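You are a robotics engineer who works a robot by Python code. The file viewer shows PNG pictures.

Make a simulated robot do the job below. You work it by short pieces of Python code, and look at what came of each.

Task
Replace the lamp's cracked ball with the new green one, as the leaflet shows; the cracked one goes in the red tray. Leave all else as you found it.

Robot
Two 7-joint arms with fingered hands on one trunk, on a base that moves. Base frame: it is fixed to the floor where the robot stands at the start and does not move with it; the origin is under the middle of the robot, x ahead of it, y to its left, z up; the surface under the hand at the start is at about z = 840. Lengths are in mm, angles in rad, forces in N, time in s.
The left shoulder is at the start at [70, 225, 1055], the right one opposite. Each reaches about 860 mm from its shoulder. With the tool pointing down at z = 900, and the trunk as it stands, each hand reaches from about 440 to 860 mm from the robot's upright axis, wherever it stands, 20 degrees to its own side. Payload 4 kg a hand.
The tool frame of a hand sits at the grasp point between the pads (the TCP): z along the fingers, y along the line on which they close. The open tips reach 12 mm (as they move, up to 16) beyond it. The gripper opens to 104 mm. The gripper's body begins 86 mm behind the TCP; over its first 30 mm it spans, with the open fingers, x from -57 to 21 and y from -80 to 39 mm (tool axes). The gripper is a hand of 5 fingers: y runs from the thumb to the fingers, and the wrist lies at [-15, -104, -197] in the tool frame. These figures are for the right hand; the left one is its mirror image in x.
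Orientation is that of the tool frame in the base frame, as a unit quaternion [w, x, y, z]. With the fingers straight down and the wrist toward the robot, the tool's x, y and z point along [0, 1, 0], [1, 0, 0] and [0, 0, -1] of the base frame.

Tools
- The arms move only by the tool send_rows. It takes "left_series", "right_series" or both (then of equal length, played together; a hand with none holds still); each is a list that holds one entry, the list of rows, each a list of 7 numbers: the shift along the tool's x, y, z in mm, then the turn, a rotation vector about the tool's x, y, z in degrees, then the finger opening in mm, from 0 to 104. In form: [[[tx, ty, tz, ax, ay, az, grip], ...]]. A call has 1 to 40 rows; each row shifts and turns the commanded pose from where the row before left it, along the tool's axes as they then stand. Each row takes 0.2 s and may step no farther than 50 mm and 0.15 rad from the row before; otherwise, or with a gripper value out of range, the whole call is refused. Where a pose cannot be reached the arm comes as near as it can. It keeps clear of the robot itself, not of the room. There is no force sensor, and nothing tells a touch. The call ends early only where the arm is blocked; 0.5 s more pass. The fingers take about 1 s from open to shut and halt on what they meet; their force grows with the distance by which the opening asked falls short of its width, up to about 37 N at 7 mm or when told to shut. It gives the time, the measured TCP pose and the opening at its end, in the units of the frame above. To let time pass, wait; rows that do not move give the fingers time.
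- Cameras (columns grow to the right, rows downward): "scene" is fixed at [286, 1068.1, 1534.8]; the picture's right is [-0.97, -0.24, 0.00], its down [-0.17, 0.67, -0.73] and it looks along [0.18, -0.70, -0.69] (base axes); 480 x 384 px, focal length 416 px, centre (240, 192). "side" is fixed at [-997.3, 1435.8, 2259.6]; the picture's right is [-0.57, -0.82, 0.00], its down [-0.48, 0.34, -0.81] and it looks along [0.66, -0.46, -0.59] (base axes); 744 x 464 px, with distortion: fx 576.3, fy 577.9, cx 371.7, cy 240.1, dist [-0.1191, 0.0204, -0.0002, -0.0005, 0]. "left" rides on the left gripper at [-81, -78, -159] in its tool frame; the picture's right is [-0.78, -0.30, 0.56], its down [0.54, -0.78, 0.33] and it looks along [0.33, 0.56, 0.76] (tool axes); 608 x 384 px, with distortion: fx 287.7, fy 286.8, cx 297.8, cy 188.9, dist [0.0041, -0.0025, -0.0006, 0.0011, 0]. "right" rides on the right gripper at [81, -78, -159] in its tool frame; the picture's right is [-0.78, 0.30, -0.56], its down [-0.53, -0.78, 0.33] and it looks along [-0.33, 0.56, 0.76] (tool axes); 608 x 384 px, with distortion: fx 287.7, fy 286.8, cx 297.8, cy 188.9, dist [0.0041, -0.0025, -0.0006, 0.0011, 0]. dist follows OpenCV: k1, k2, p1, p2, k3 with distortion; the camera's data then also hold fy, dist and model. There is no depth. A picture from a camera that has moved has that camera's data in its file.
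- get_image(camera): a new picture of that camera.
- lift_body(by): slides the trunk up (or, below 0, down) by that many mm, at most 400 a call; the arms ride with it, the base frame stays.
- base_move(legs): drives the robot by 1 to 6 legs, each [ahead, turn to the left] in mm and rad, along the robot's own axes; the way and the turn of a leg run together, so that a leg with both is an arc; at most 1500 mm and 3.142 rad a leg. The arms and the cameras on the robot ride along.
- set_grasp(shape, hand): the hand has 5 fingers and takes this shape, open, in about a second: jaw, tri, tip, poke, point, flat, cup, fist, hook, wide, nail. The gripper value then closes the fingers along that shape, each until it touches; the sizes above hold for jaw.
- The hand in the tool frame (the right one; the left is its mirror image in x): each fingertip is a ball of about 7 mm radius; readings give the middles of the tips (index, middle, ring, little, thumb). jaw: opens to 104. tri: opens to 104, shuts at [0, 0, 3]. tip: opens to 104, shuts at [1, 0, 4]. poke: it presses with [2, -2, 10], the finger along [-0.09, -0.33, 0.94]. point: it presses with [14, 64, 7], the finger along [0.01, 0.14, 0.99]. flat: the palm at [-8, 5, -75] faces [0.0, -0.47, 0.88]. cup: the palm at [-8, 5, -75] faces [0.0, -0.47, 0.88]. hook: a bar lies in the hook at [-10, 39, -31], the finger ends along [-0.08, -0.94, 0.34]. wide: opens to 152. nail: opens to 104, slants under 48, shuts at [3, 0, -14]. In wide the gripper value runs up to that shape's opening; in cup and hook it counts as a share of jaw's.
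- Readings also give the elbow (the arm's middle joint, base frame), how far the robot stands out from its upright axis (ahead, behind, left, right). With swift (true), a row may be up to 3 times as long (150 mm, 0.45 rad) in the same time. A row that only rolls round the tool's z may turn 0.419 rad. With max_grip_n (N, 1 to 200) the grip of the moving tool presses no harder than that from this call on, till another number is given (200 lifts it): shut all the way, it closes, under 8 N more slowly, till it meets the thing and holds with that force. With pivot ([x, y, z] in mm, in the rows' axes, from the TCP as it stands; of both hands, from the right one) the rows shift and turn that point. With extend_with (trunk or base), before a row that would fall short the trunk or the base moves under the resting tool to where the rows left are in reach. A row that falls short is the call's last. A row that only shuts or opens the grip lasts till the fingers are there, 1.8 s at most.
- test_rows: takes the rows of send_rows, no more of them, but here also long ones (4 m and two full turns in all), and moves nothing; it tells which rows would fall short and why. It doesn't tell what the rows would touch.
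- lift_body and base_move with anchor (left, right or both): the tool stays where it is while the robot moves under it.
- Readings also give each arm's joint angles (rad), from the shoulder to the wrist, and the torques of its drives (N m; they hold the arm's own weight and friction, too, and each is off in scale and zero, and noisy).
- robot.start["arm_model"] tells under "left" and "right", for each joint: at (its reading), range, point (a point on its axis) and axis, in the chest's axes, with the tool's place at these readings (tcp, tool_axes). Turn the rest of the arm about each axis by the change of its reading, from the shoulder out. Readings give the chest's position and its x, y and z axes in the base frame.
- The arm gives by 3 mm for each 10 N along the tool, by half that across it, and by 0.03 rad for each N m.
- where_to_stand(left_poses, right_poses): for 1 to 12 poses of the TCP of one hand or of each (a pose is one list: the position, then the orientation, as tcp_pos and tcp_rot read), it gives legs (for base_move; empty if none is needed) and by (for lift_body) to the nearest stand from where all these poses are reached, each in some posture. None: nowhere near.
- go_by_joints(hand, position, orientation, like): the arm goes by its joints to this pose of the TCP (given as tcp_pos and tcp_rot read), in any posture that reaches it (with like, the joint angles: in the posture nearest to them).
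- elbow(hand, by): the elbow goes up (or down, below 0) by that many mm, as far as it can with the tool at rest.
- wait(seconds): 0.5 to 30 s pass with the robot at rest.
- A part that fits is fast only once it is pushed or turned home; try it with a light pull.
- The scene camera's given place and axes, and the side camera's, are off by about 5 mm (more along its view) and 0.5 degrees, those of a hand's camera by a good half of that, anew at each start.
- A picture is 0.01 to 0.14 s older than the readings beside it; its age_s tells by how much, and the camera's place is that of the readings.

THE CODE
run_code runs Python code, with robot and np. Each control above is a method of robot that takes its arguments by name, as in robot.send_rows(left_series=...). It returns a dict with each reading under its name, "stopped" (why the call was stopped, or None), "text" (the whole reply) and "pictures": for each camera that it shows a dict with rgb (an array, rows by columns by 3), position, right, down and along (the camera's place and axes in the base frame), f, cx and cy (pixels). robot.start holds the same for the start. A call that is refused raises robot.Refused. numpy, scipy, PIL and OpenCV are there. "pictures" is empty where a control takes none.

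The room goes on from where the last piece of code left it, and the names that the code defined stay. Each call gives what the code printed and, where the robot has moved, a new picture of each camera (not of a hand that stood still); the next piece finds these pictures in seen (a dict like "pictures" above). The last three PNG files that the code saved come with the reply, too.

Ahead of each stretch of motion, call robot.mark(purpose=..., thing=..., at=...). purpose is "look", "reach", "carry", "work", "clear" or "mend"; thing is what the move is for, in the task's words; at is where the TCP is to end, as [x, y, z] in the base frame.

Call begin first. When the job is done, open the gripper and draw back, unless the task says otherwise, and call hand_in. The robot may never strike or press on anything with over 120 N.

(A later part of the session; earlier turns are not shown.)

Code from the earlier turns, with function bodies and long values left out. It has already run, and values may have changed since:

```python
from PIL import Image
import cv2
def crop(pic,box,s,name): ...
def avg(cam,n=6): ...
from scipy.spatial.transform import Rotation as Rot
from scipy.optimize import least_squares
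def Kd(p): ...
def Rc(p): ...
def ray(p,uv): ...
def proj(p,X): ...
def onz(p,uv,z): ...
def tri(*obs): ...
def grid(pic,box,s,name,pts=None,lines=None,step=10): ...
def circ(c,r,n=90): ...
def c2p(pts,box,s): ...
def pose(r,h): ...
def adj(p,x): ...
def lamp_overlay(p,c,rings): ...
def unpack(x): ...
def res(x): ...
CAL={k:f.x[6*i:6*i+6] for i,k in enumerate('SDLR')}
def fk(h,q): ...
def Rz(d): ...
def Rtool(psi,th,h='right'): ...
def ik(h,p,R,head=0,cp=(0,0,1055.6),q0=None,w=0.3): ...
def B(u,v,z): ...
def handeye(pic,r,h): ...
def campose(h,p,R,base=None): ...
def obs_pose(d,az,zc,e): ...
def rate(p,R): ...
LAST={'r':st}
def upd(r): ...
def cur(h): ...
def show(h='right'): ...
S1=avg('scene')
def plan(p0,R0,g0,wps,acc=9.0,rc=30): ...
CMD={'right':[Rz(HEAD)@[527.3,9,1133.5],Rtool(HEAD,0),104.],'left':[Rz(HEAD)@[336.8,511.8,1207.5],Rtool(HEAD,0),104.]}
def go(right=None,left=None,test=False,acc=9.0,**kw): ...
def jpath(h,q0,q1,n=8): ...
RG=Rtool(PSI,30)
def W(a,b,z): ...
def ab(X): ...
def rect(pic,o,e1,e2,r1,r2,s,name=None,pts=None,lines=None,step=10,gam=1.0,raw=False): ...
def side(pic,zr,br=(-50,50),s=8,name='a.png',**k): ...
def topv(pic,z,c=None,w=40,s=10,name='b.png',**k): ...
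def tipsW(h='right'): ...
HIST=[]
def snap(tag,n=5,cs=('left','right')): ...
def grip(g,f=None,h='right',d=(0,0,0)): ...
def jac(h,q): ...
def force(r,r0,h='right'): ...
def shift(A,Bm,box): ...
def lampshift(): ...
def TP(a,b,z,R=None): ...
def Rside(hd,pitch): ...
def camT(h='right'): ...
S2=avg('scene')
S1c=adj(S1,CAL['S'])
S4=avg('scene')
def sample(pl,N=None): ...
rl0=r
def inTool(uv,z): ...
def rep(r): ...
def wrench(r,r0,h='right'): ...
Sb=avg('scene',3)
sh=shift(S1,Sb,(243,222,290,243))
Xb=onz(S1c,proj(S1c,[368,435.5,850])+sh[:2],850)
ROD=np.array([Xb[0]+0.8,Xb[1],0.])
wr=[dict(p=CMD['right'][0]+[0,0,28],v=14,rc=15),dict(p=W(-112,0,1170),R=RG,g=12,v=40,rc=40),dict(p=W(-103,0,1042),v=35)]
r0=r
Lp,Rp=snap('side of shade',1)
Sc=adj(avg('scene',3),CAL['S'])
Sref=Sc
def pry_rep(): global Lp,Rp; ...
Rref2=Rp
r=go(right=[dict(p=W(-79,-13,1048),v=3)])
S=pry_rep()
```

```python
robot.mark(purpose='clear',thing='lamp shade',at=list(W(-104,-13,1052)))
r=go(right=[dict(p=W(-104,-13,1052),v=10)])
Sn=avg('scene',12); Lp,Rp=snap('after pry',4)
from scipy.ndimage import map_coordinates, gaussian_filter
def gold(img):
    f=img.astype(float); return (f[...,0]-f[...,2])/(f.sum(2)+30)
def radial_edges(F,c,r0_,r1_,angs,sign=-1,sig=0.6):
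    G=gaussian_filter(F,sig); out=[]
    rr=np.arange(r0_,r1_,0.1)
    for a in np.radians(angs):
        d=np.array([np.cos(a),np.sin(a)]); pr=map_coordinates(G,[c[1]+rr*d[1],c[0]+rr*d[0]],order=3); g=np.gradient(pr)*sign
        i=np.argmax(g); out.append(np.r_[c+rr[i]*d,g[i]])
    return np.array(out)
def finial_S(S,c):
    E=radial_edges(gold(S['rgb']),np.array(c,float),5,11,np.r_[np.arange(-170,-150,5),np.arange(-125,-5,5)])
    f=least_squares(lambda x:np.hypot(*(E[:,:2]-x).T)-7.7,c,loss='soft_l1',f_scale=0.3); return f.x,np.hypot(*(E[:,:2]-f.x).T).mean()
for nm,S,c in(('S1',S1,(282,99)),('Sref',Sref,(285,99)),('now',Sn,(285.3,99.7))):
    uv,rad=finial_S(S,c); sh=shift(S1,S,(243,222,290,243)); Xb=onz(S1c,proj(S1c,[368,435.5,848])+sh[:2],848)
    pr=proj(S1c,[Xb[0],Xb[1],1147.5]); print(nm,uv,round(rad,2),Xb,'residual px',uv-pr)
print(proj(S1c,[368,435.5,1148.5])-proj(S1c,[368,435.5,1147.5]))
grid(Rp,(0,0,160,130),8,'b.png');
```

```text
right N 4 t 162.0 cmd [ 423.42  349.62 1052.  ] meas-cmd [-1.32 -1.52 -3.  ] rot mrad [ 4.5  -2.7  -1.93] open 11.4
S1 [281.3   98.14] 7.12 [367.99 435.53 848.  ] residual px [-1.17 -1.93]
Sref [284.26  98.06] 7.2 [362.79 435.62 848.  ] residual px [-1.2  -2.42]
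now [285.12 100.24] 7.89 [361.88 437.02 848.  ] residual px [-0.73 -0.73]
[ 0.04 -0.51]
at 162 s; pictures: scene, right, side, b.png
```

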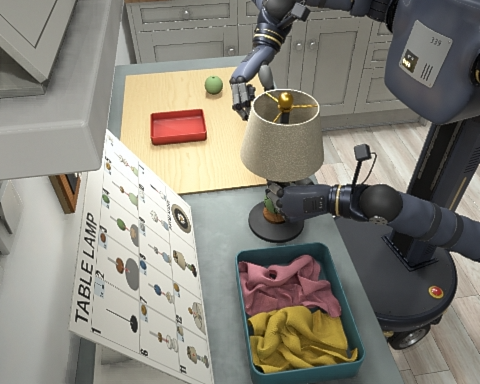

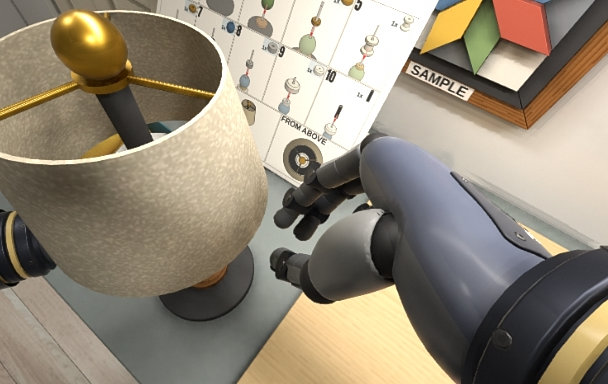

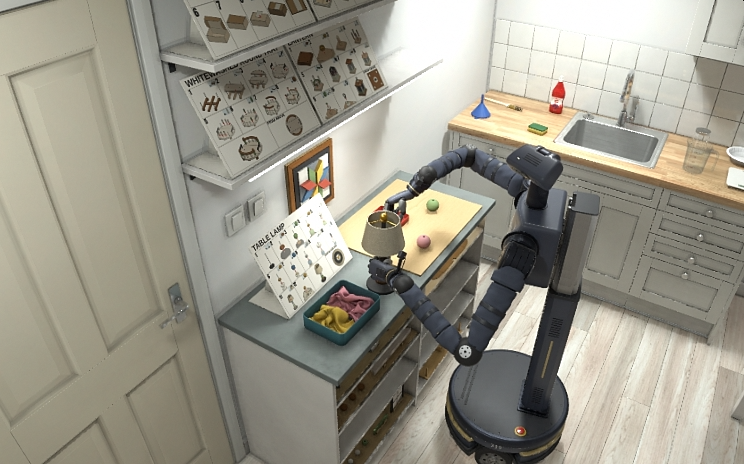

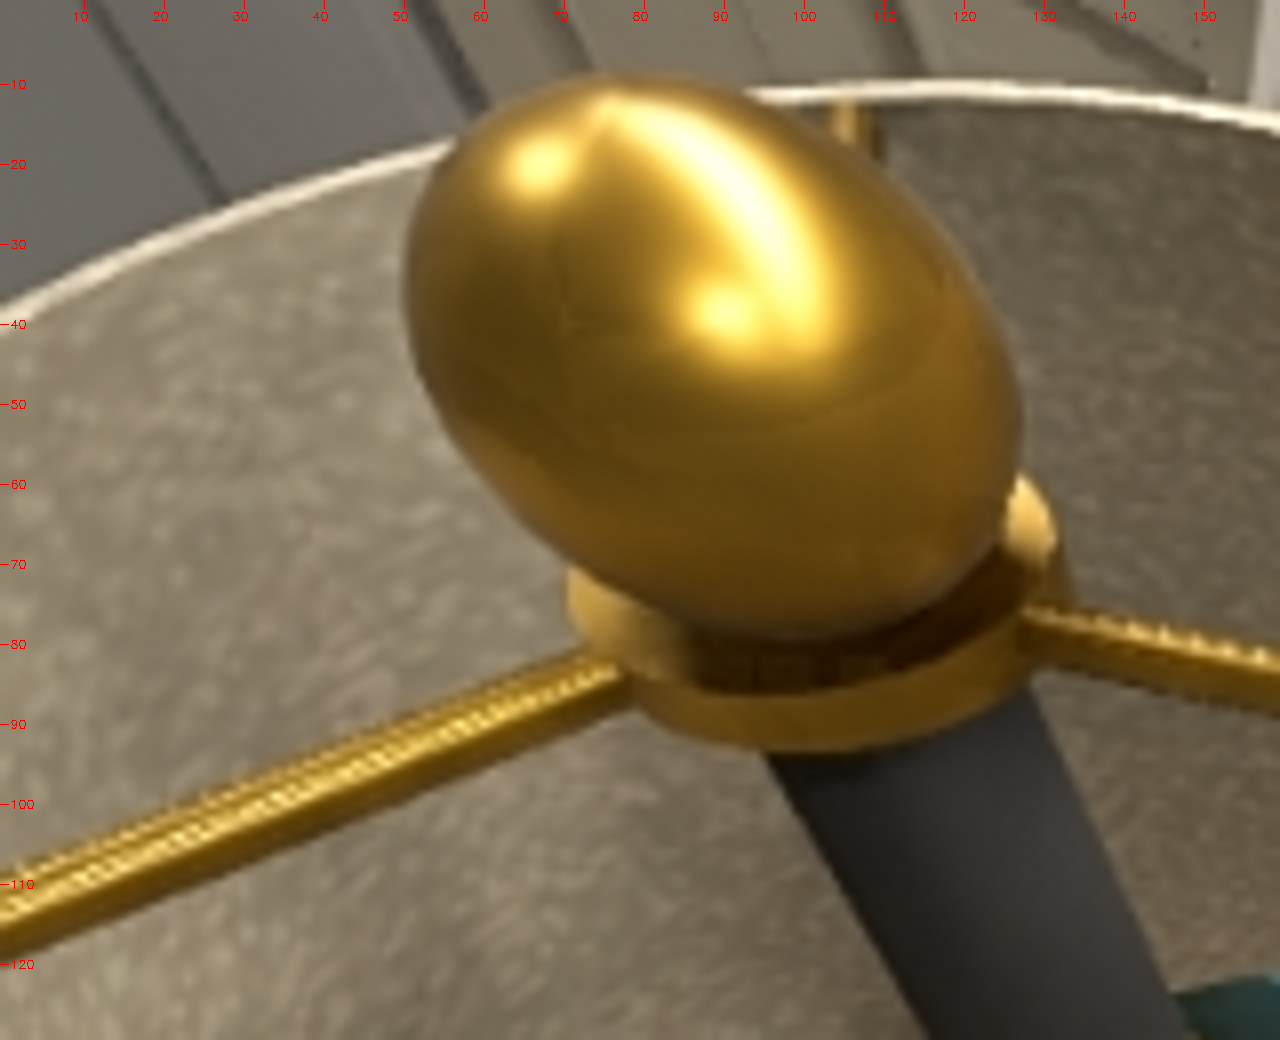

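```python
def match(A,Bm,c,rad,init):
    a=gaussian_filter(A['rgb'].astype(float).sum(2),0.7); b=gaussian_filter(Bm['rgb'].astype(float).sum(2),0.7)
    yy,xx=np.mgrid[-rad:rad:0.5,-rad:rad:0.5]; m=xx**2+yy**2<rad**2; xs=c[0]+xx[m]; ys=c[1]+yy[m]
    t=map_coordinates(a,[ys,xs],order=3)
    f=least_squares(lambda x:map_coordinates(b,[ys+x[1],xs+x[0]],order=3)*x[2]+x[3]-t,[init[0],init[1],1,0]); return f.x[:2],np.std(f.fun)
for nm,S in(('S2',S2),('S4',S4),('Sb(before pry)',Sb),('Sref',Sref),('now',Sn)):
    Wm=np.float32([[1,0,243],[0,1,222]])
    g={'S2':(-14.7,0.3),'S4':(-15.9,-8)}.get(nm,(2.5,0.5))
    a=cv2.cvtColor(S1['rgb'],cv2.COLOR_RGB2GRAY).astype(np.float32); b=cv2.cvtColor(S['rgb'],cv2.COLOR_RGB2GRAY).astype(np.float32)
    Wm[:,2]+=g; cc,Wm=cv2.findTransformECC(a[222:243,243:290],b,Wm,cv2.MOTION_TRANSLATION,(3,100,1e-6),None,1); sh=Wm[:,2]-[243,222]
    p0=np.array([368+10,435.5+40,845]); d=onz(S1c,proj(S1c,p0)+sh,845)-p0
    exp=proj(S1c,np.array([368,435.5,1147.5])+d)-proj(S1c,[368,435.5,1147.5])
    m,e=match(S1,S,(282,98),5.5,exp); print(nm,'base',d,'expected',exp,'seen',m,'rise mm %.2f'%((m-exp)[1]/-0.51),round(e,1))
```

```text
S2 base [30.16  8.19  0.  ] expected [-18.21   0.28] seen [-18.22   0.04] rise mm 0.46 13.8
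S4 base [ 37.94 -14.61   0.  ] expected [-19.95  -7.02] seen [-19.96  -7.1 ] rise mm 0.16 18.3
Sb(before pry) base [-5.22  0.11  0.  ] expected [3.   0.41] seen [ 2.8  -0.15] rise mm 1.11 88.4
Sref base [-5.08  0.13  0.  ] expected [2.92 0.41] seen [2.94 0.09] rise mm 0.63 5.3
now base [-5.94  1.42  0.  ] expected [3.29 0.86] seen [3.31 0.49] rise mm 0.73 6.6
at 162 s; pictures: none, as the robot has not moved
```

```python
ROD=np.array([362.2,436.9,0.])
for p0_,p1_ in((16,100),(10,110),(5,120),(16,130)):
    wr=[dict(p=W(-108,0,1185),v=40,rc=30),dict(p=W(0,0,1185),R=Rtool(p0_,0),g=44,v=40,rc=15),dict(p=W(0,0,1151),v=30,rc=0),dict(R=Rtool((p0_+p1_)/2,0),v=48),dict(R=Rtool(p1_,0),v=48)]
    print(p0_,p1_); go(right=wr,test=True)
```

```text
16 100
28 every row is in reach
right fingertips at the last pose, as now bent (base frame): [[351.0, 448.0, 1146.0], [368.0, 451.0, 1146.0], [387.0, 434.0, 1205.0], [398.0, 435.0, 1212.0], [364.0, 423.0, 1147.0]]
10 110
30 right hand would fall short: row 14, 27, 28 (row 14: the arm would meet the robot's body; short by 10.0 mm and 0.017 rad; another posture of the arm reaches the last pose; with extend_with the robot looks for a place from which the rows are in reach)
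right fingertips at the last pose, as now bent (base frame): [[349.0, 446.0, 1146.0], [365.0, 452.0, 1146.0], [387.0, 438.0, 1205.0], [398.0, 441.0, 1212.0], [366.0, 423.0, 1147.0]]
5 120
33 right hand would fall short: row 14, 28, 29, 30, 31 (row 14: the arm would meet the robot's body; short by 6.0 mm and 0.052 rad; another posture of the arm reaches the last pose; with extend_with the robot looks for a place from which the rows are in reach)
right fingertips at the last pose, as now bent (base frame): [[347.0, 443.0, 1146.0], [363.0, 452.0, 1146.0], [387.0, 443.0, 1205.0], [397.0, 447.0, 1212.0], [368.0, 424.0, 1147.0]]
16 130
31 right hand would fall short: row 25, 26, 27, 28, 29 (row 25: joint 7 at its end (1 is at the shoulder); short by 1.0 mm and 0.105 rad; another posture of the arm reaches the last pose; with extend_with the robot looks for a place from which the rows are in reach)
right fingertips at the last pose, as now bent (base frame): [[346.0, 440.0, 1146.0], [360.0, 452.0, 1146.0], [385.0, 447.0, 1205.0], [394.0, 453.0, 1212.0], [370.0, 425.0, 1147.0]]
at 162 s; pictures: scene, side
```

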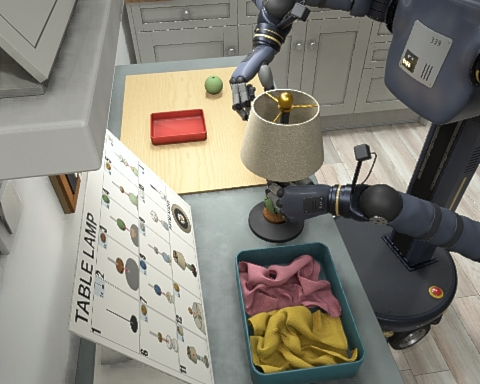

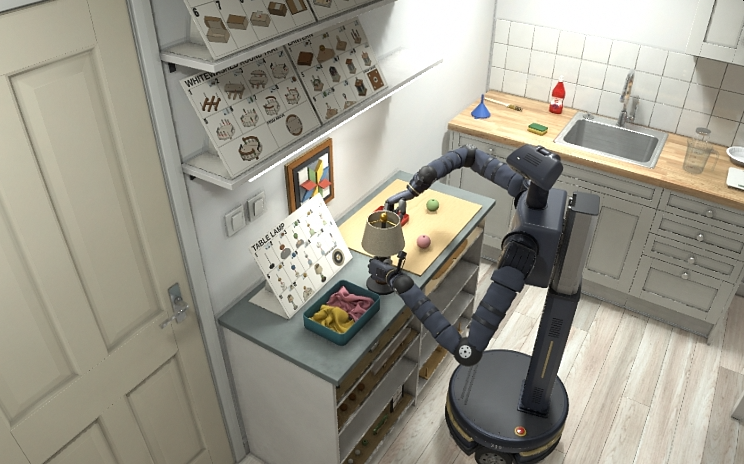

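```python
R06=Rtool(16,0); pF=W(0,0,1151.5)+R06@[0.6,0.5,0]
robot.mark(purpose='reach',thing='lamp finial',at=list(pF))
r=go(right=[dict(p=W(-112,0,1185),v=40,rc=35),dict(p=pF+[0,0,32],R=R06,g=42,v=40,rc=15),dict(p=pF,v=14)]); r0=r
Lp,Rp=snap('around 7',2); print(r['right_fingertips'],force(r,rl0,'left'))
grid(Rp,(200,160,380,320),6,'b.png',pts=list(proj(Rp,tipsW()[[0,1,4]]))+[(290.5,238)]);
```

```text
right N 16 t 165.5 cmd [ 362.52  437.61 1151.5 ] meas-cmd [-0.82 -0.91 -0.6 ] rot mrad [ 0.79 -5.6  -5.46] open 39.8
[[8.8, 28.3, 3.9], [-9.6, 28.0, 4.2], [-25.1, -7.5, -54.6], [-36.3, -7.4, -62.4], [-0.4, -28.8, 3.1]] [  3.22  -4.81 -17.34]
at 166 s; pictures: scene, right, side, b.png
```

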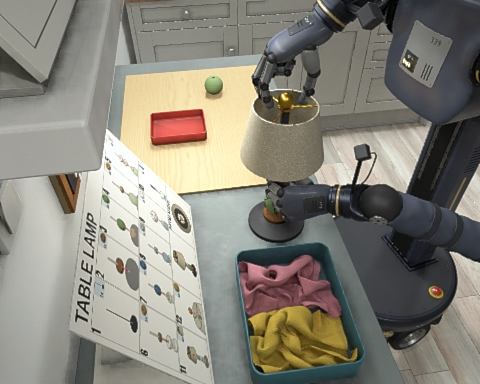

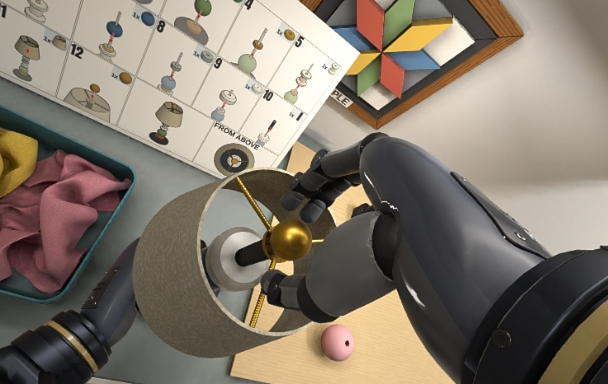

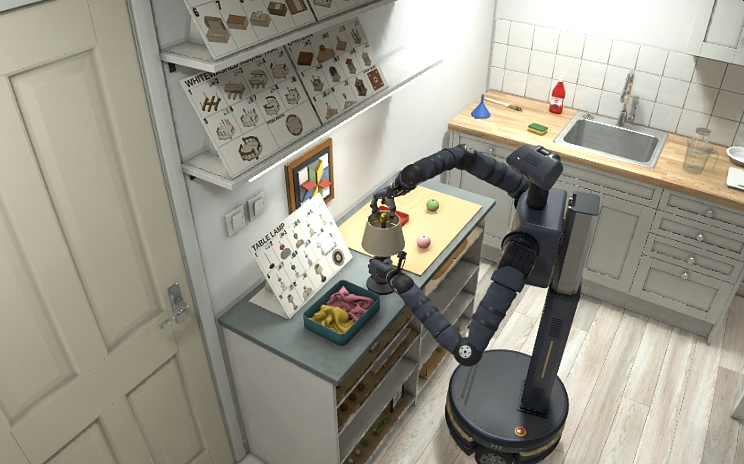

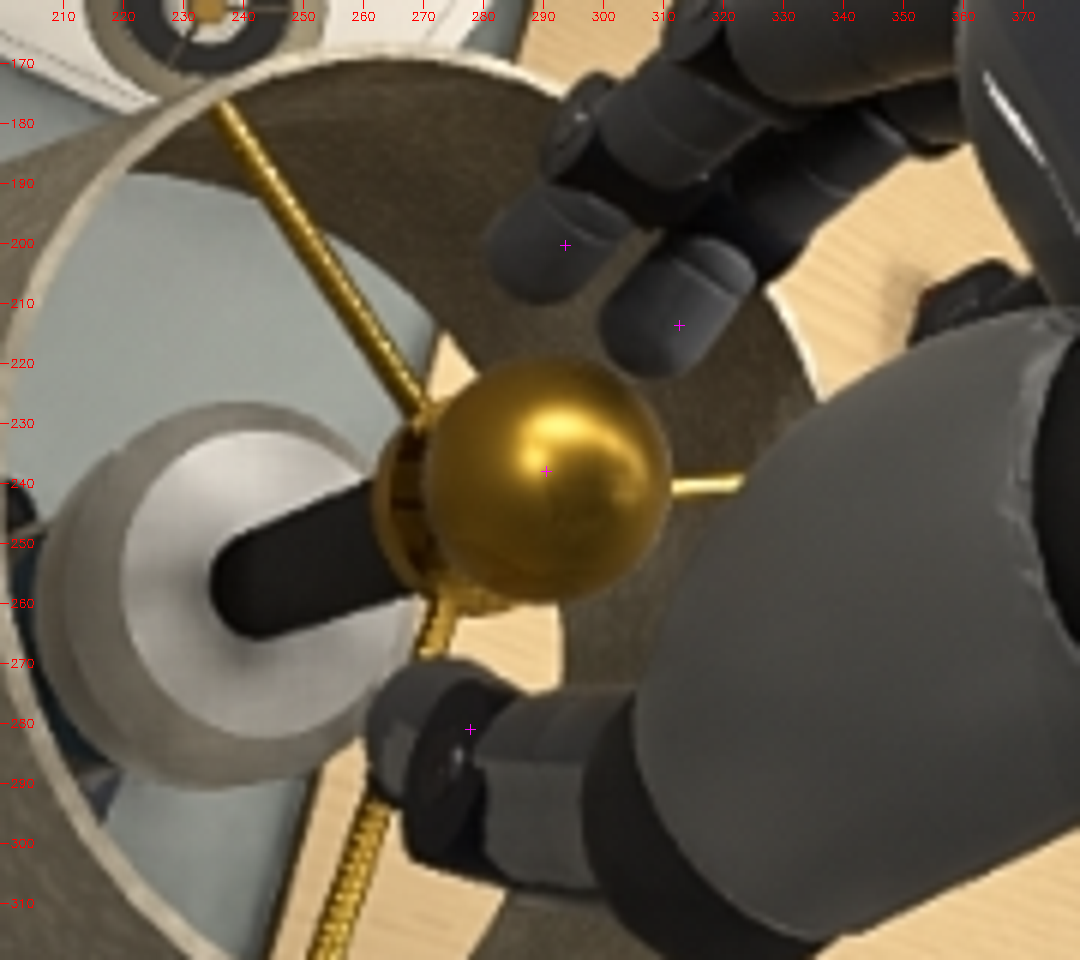

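```python
Rq0=Rp; Sq0=avg('scene',8); pF0=pF.copy()
axis=W(0,0,0)+np.array([0.6,0.5,0])
def twist(ps0,ps1,z1,off=(0.3,0.3,0),n=None):
    n=n or int(np.ceil(abs(ps1-ps0)/14))+1
    s_=(1-np.cos(np.linspace(0,np.pi,n+1)))/2; s_=0.6*s_+0.4*np.linspace(0,1,n+1)
    z0=CMD['right'][0][2]; rows=[]
    for i in range(n): rows.append([0,0,float(-(z1-z0)*(s_[i+1]-s_[i])),0,0,float(-(ps1-ps0)*(s_[i+1]-s_[i])),float(CMD['right'][2])])
    r=upd(robot.send_rows(right_series=[rows])); CMD['right'][0][2]=z1; CMD['right'][1]=Rtool(ps1,0)
    pm,Rm=pose(r,'right'); print('twist meas-cmd',pm-CMD['right'][0],Rot.from_matrix(Rm@CMD['right'][1].T).as_rotvec()*1000); return r
robot.mark(purpose='work',thing='lamp finial',at=list(CMD['right'][0]+[0,0,3]))
r=upd(robot.send_rows(right_series=[[[0,0,0,0,0,0,0]]],max_grip_n=16)); CMD['right'][2]=0.; rep(r)
r=twist(16,100,1155.0); rep(r); print(r['right_joint torques'])
Lp,Rp=snap('twisted',2); grid(Rp,(200,160,380,320),6,'b.png');
```

```text
t 166.8 cmdz 1151.5 z 1150.9 tips above centre -3.0 F [-0.36  0.53 -0.77] tips [[8.6, 16.7, 3.9], [-8.8, 16.6, 4.5], [-0.3, -17.6, 3.2]] open 19.9 FL [  3.    -4.81 -17.52] zL 954.0
twist meas-cmd [ 0.88 -0.41 -3.8 ] [  5.8    2.52 -78.51]
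t 168.6 cmdz 1155.0 z 1151.2 tips above centre -2.8 F [ 5.72 -0.16  7.97] tips [[8.5, 13.6, 4.3], [-10.2, 14.4, 4.1], [1.3, -15.7, 3.5]] open 16.1 FL [  2.48  -4.73 -16.91] zL 953.9
[20.18, 0.26, 9.07, -1.0, -0.4, -1.83, 0.11]
at 169 s; pictures: scene, right, side, b.png
```

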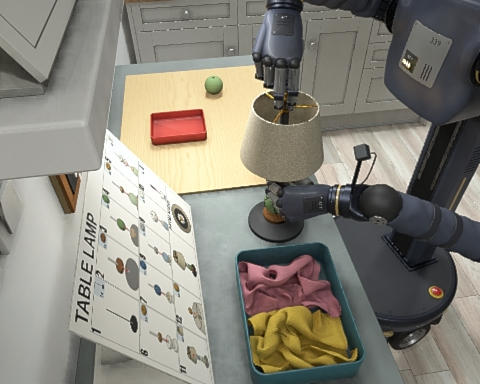

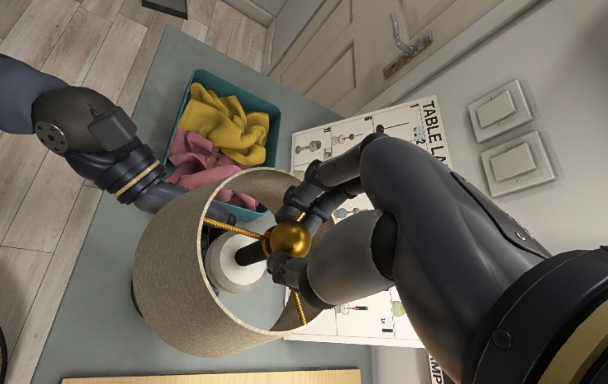

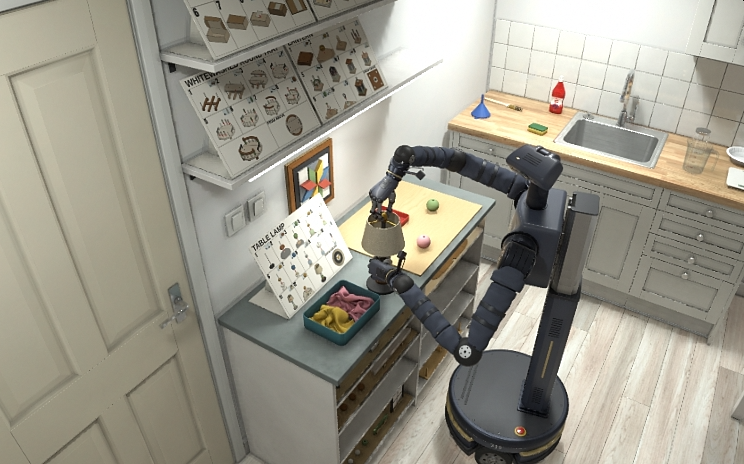

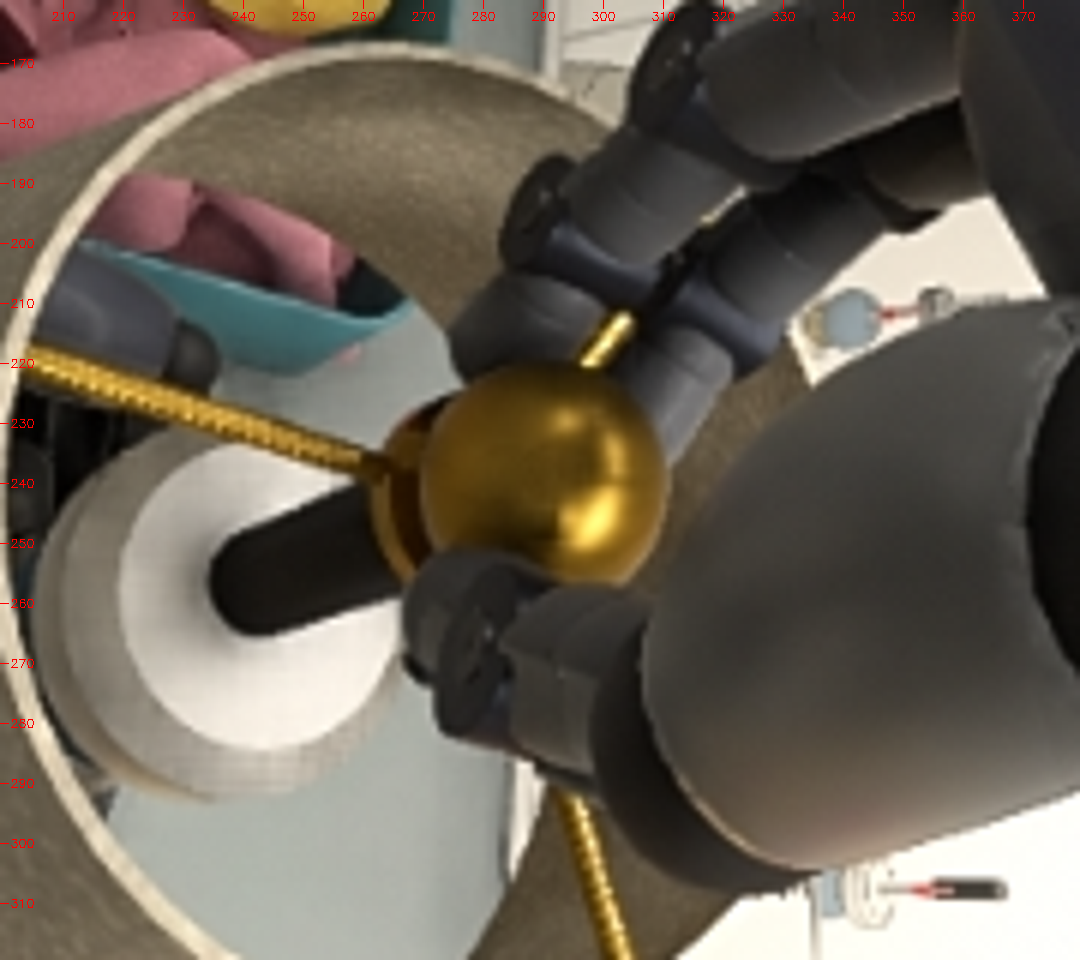

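```python
print(LAST['r']['text'][:400]); print(LAST['r']['right_joint angles'])
print(robot.test_rows(right_series=[[[0,0,0,0,0,0.001,0]]])['text'])
```

```text
time: 168.6
left_tcp_pos: [382.6, 427.2, 953.9]
left_tcp_rot: [0.56, 0.312, 0.737, -0.217]
left_opening: 9.5
left_shape: tip
left_fingertips: [[-1.8, -2.0, -0.2], [7.9, -0.1, -60.3], [24.8, -4.8, -66.3], [36.3, -4.0, -69.5], [-4.6, -17.6, 2.7]]
left_joint angles: [0.276, 0.7, -0.298, 1.969, 1.171, -0.609, 1.028]
left_joint torques: [-0.86, 6.65, -2.28, -1.99, -0.55, -3.28, -0.03]
left_elbow: [-118
[1.838, 0.005, -1.264, 1.131, -1.532, 1.314, -3.007]
every row is in reach
right fingertips at the last pose, as now bent (base frame): [[352.0, 450.0, 1150.0], [370.0, 452.0, 1150.0], [388.0, 434.0, 1220.0], [399.0, 435.0, 1225.0], [362.0, 421.0, 1151.0]]
at 169 s; pictures: scene, side
```

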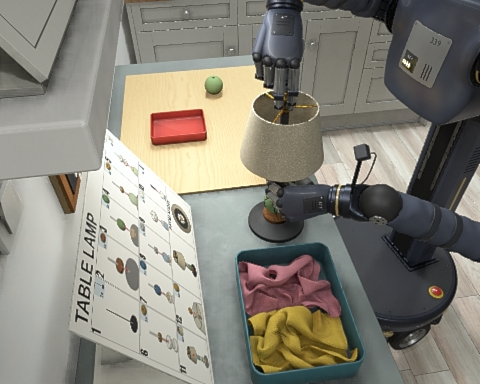

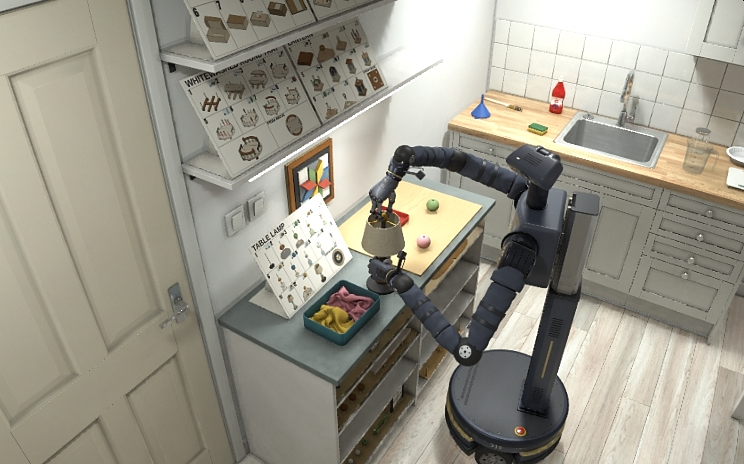

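```python
import inspect
from PIL import Image
S=avg('scene',8); D=avg('side',6); Rr=avg('right',4); Ll=avg('left',4)
Image.fromarray(S['rgb'].astype(np.uint8)).resize((1440,1152),Image.LANCZOS).save('a.png')
Image.fromarray(np.vstack([Rr['rgb'],Ll['rgb']]).astype(np.uint8)).resize((1216,1536),Image.LANCZOS).save('b.png')
Image.fromarray(D['rgb'].astype(np.uint8)).resize((1488,928),Image.LANCZOS).save('c.png')
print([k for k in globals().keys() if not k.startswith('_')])
```

```text
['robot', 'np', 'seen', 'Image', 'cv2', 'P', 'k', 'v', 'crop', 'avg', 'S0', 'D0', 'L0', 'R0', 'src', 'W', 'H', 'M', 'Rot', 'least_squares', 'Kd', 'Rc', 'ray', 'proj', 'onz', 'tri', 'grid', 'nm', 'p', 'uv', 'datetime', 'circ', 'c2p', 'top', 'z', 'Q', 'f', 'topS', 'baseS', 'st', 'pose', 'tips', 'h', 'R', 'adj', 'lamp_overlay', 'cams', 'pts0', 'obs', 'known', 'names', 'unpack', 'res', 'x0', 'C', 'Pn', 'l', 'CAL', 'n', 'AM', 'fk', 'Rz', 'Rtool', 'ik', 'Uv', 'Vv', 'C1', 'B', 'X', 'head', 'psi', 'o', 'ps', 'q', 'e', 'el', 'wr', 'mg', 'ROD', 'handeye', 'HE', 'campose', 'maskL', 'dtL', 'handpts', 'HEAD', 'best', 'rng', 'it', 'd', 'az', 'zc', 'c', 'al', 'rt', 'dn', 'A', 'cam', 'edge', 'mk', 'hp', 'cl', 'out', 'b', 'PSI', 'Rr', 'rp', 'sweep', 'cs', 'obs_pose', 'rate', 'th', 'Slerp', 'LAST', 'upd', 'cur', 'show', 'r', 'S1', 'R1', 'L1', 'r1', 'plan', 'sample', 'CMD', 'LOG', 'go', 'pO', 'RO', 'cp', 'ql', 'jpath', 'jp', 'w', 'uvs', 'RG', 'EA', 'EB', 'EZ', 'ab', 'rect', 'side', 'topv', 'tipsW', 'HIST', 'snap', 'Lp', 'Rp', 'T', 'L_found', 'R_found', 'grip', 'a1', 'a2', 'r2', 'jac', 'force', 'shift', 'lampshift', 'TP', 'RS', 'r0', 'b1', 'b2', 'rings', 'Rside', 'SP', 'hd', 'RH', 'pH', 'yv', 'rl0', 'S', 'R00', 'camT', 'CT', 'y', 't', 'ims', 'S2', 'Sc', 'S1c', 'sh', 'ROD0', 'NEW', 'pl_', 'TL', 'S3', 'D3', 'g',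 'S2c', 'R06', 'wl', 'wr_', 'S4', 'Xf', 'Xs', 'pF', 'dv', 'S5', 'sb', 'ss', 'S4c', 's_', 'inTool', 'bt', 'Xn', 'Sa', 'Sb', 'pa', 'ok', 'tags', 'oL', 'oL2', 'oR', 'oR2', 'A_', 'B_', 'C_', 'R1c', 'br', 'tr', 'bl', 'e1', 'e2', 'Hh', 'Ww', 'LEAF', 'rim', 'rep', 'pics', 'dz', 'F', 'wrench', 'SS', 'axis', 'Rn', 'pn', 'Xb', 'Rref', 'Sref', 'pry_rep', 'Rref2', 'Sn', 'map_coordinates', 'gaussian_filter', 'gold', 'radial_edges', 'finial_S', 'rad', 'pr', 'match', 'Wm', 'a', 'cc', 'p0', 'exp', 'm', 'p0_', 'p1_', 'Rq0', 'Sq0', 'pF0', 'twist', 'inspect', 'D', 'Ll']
at 169 s; pictures: a.png, b.png, c.png
```

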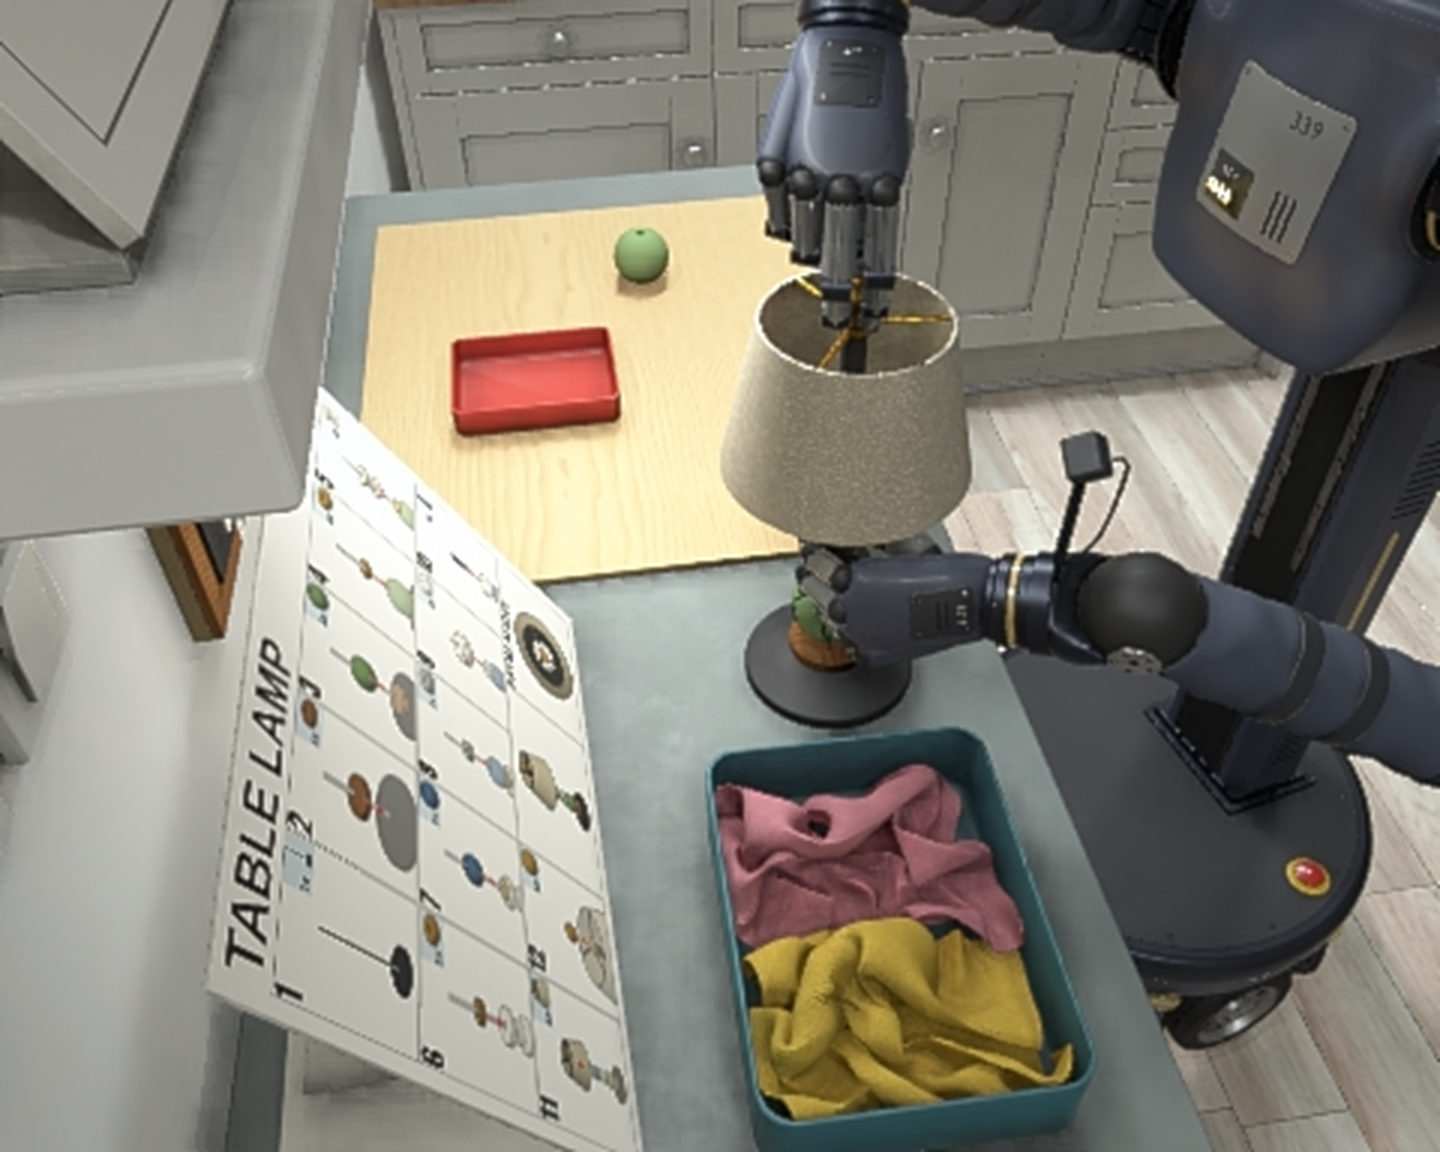

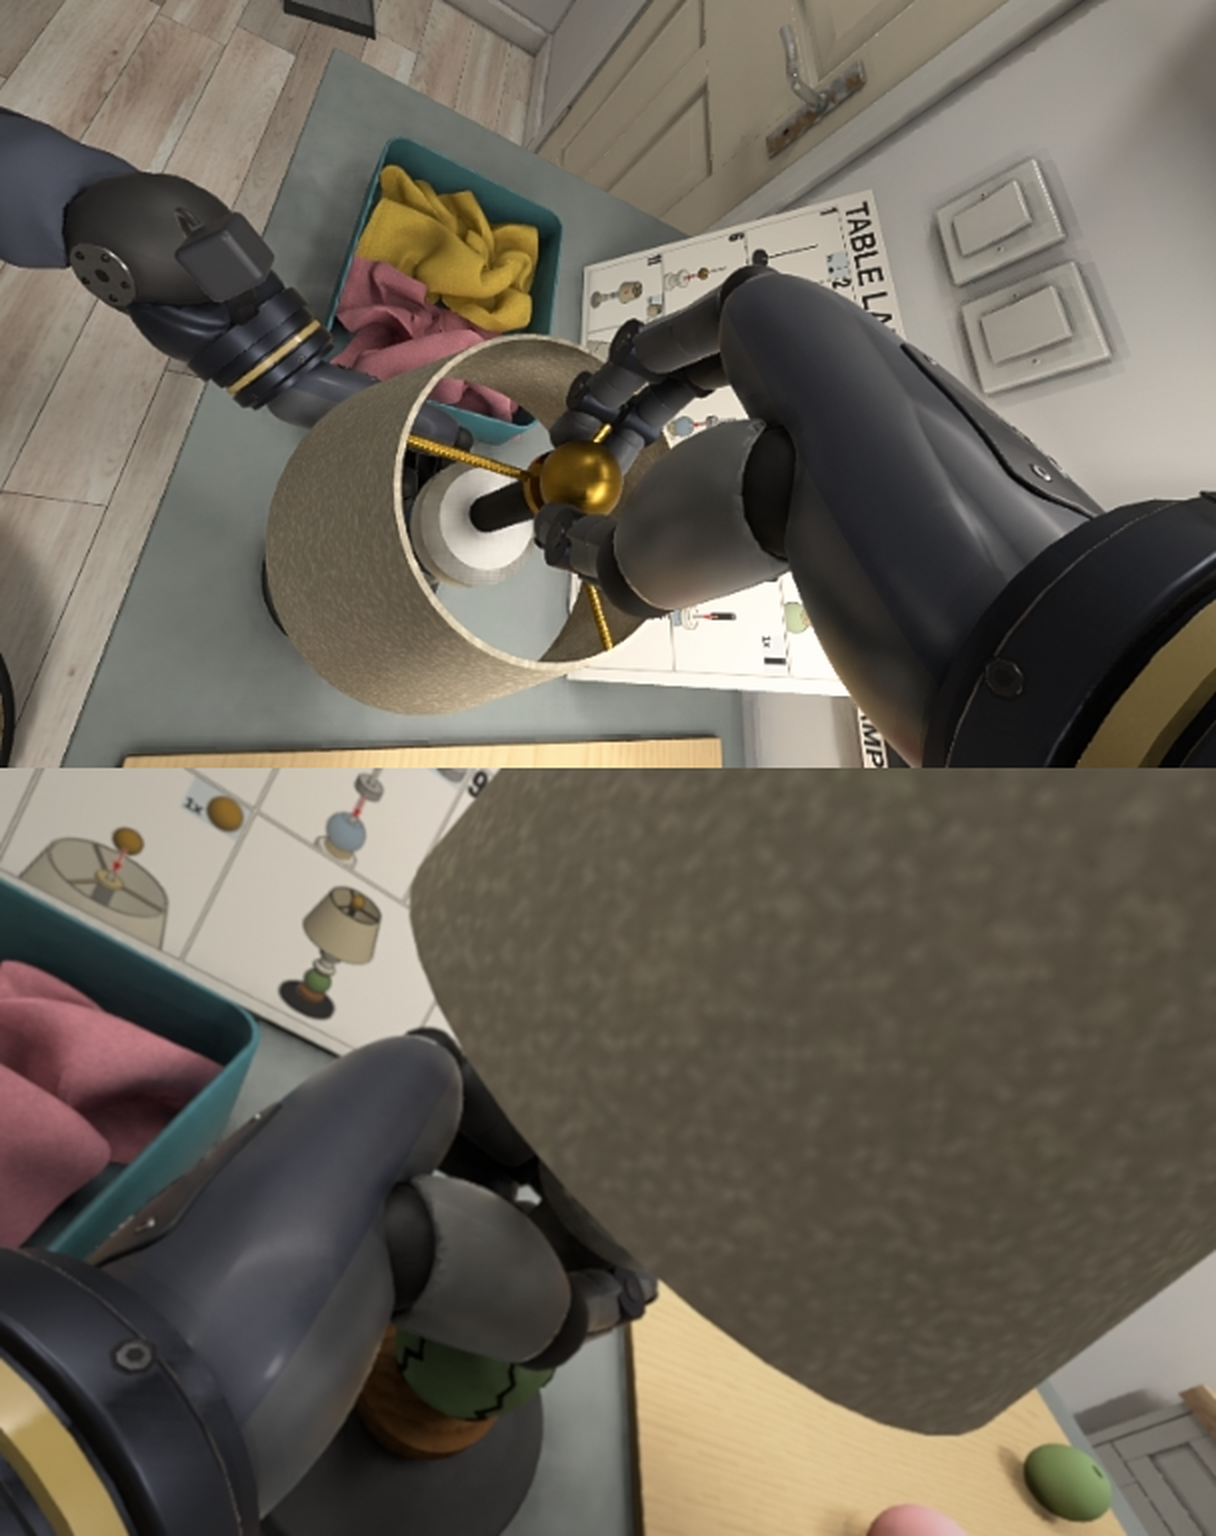

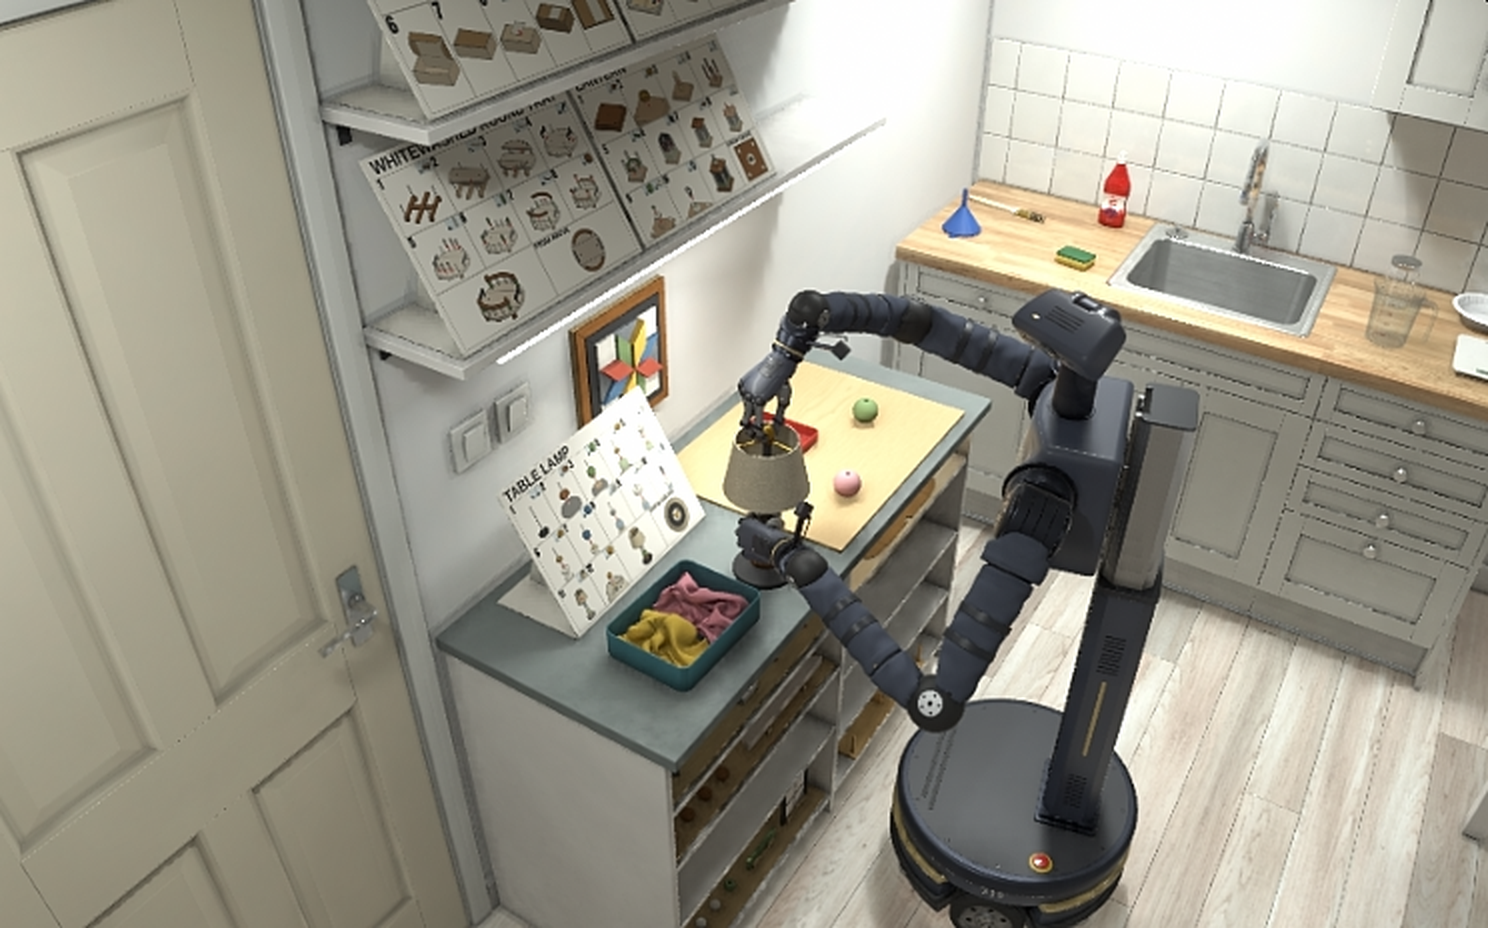

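```python
Rn_=avg('right',12)
def cr(p,box,s=10,gam=0.7):
    x0,y0,x1,y1=box
    a=(np.clip(p['rgb'].astype(float)/255,0,1)**gam*255).astype(np.uint8)
    return np.array(Image.fromarray(a[y0:y1,x0:x1]).resize(((x1-x0)*s,(y1-y0)*s),Image.BICUBIC))
box=(195,205,325,295)
Image.fromarray(np.vstack([cr(Rq0,box),cr(Rn_,box)])).save('a.png')
print(type(Rq0),Rq0.keys())
print([ (i,h_['tag']) for i,h_ in enumerate(HIST)])
```

```text
<class 'dict'> dict_keys(['position', 'right', 'down', 'along', 'f', 'cx', 'cy', 'fy', 'dist', 'model', 'age_s', 'rgb'])
[(0, 'above finial'), (1, 'at finial'), (2, 'finial gripped'), (3, 'finial up 8'), (4, 'finial up 11'), (5, 'finial regrip open'), (6, 'finial regrip'), (7, 'finial pull'), (8, 'lamp down'), (9, 'left pregrasp'), (10, 'left at spool'), (11, 'finial pull 2'), (12, 'finial upright'), (13, 'finial full grip'), (14, 'finial pull 3'), (15, 'tri pre'), (16, 'tri at'), (17, 'tri closed'), (18, 'after tri slip'), (19, 'pre 3'), (20, 'fork'), (21, 'tri gentle'), (22, 'moved back'), (23, 'wrap'), (24, 'tri 22'), (25, 'moved back 2'), (26, 'pressed'), (27, 'tri 22b'), (28, 'tri pull'), (29, 'above again'), (30, 'rest?'), (31, 'around again'), (32, 'full pull'), (33, 'state'), (34, 'around 5'), (35, 'calm'), (36, 'around 6'), (37, 'side of shade'), (38, 'pry'), (39, 'pry'), (40, 'after pry'), (41, 'around 7'), (42, 'twisted')]
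at 169 s; pictures: a.png
```

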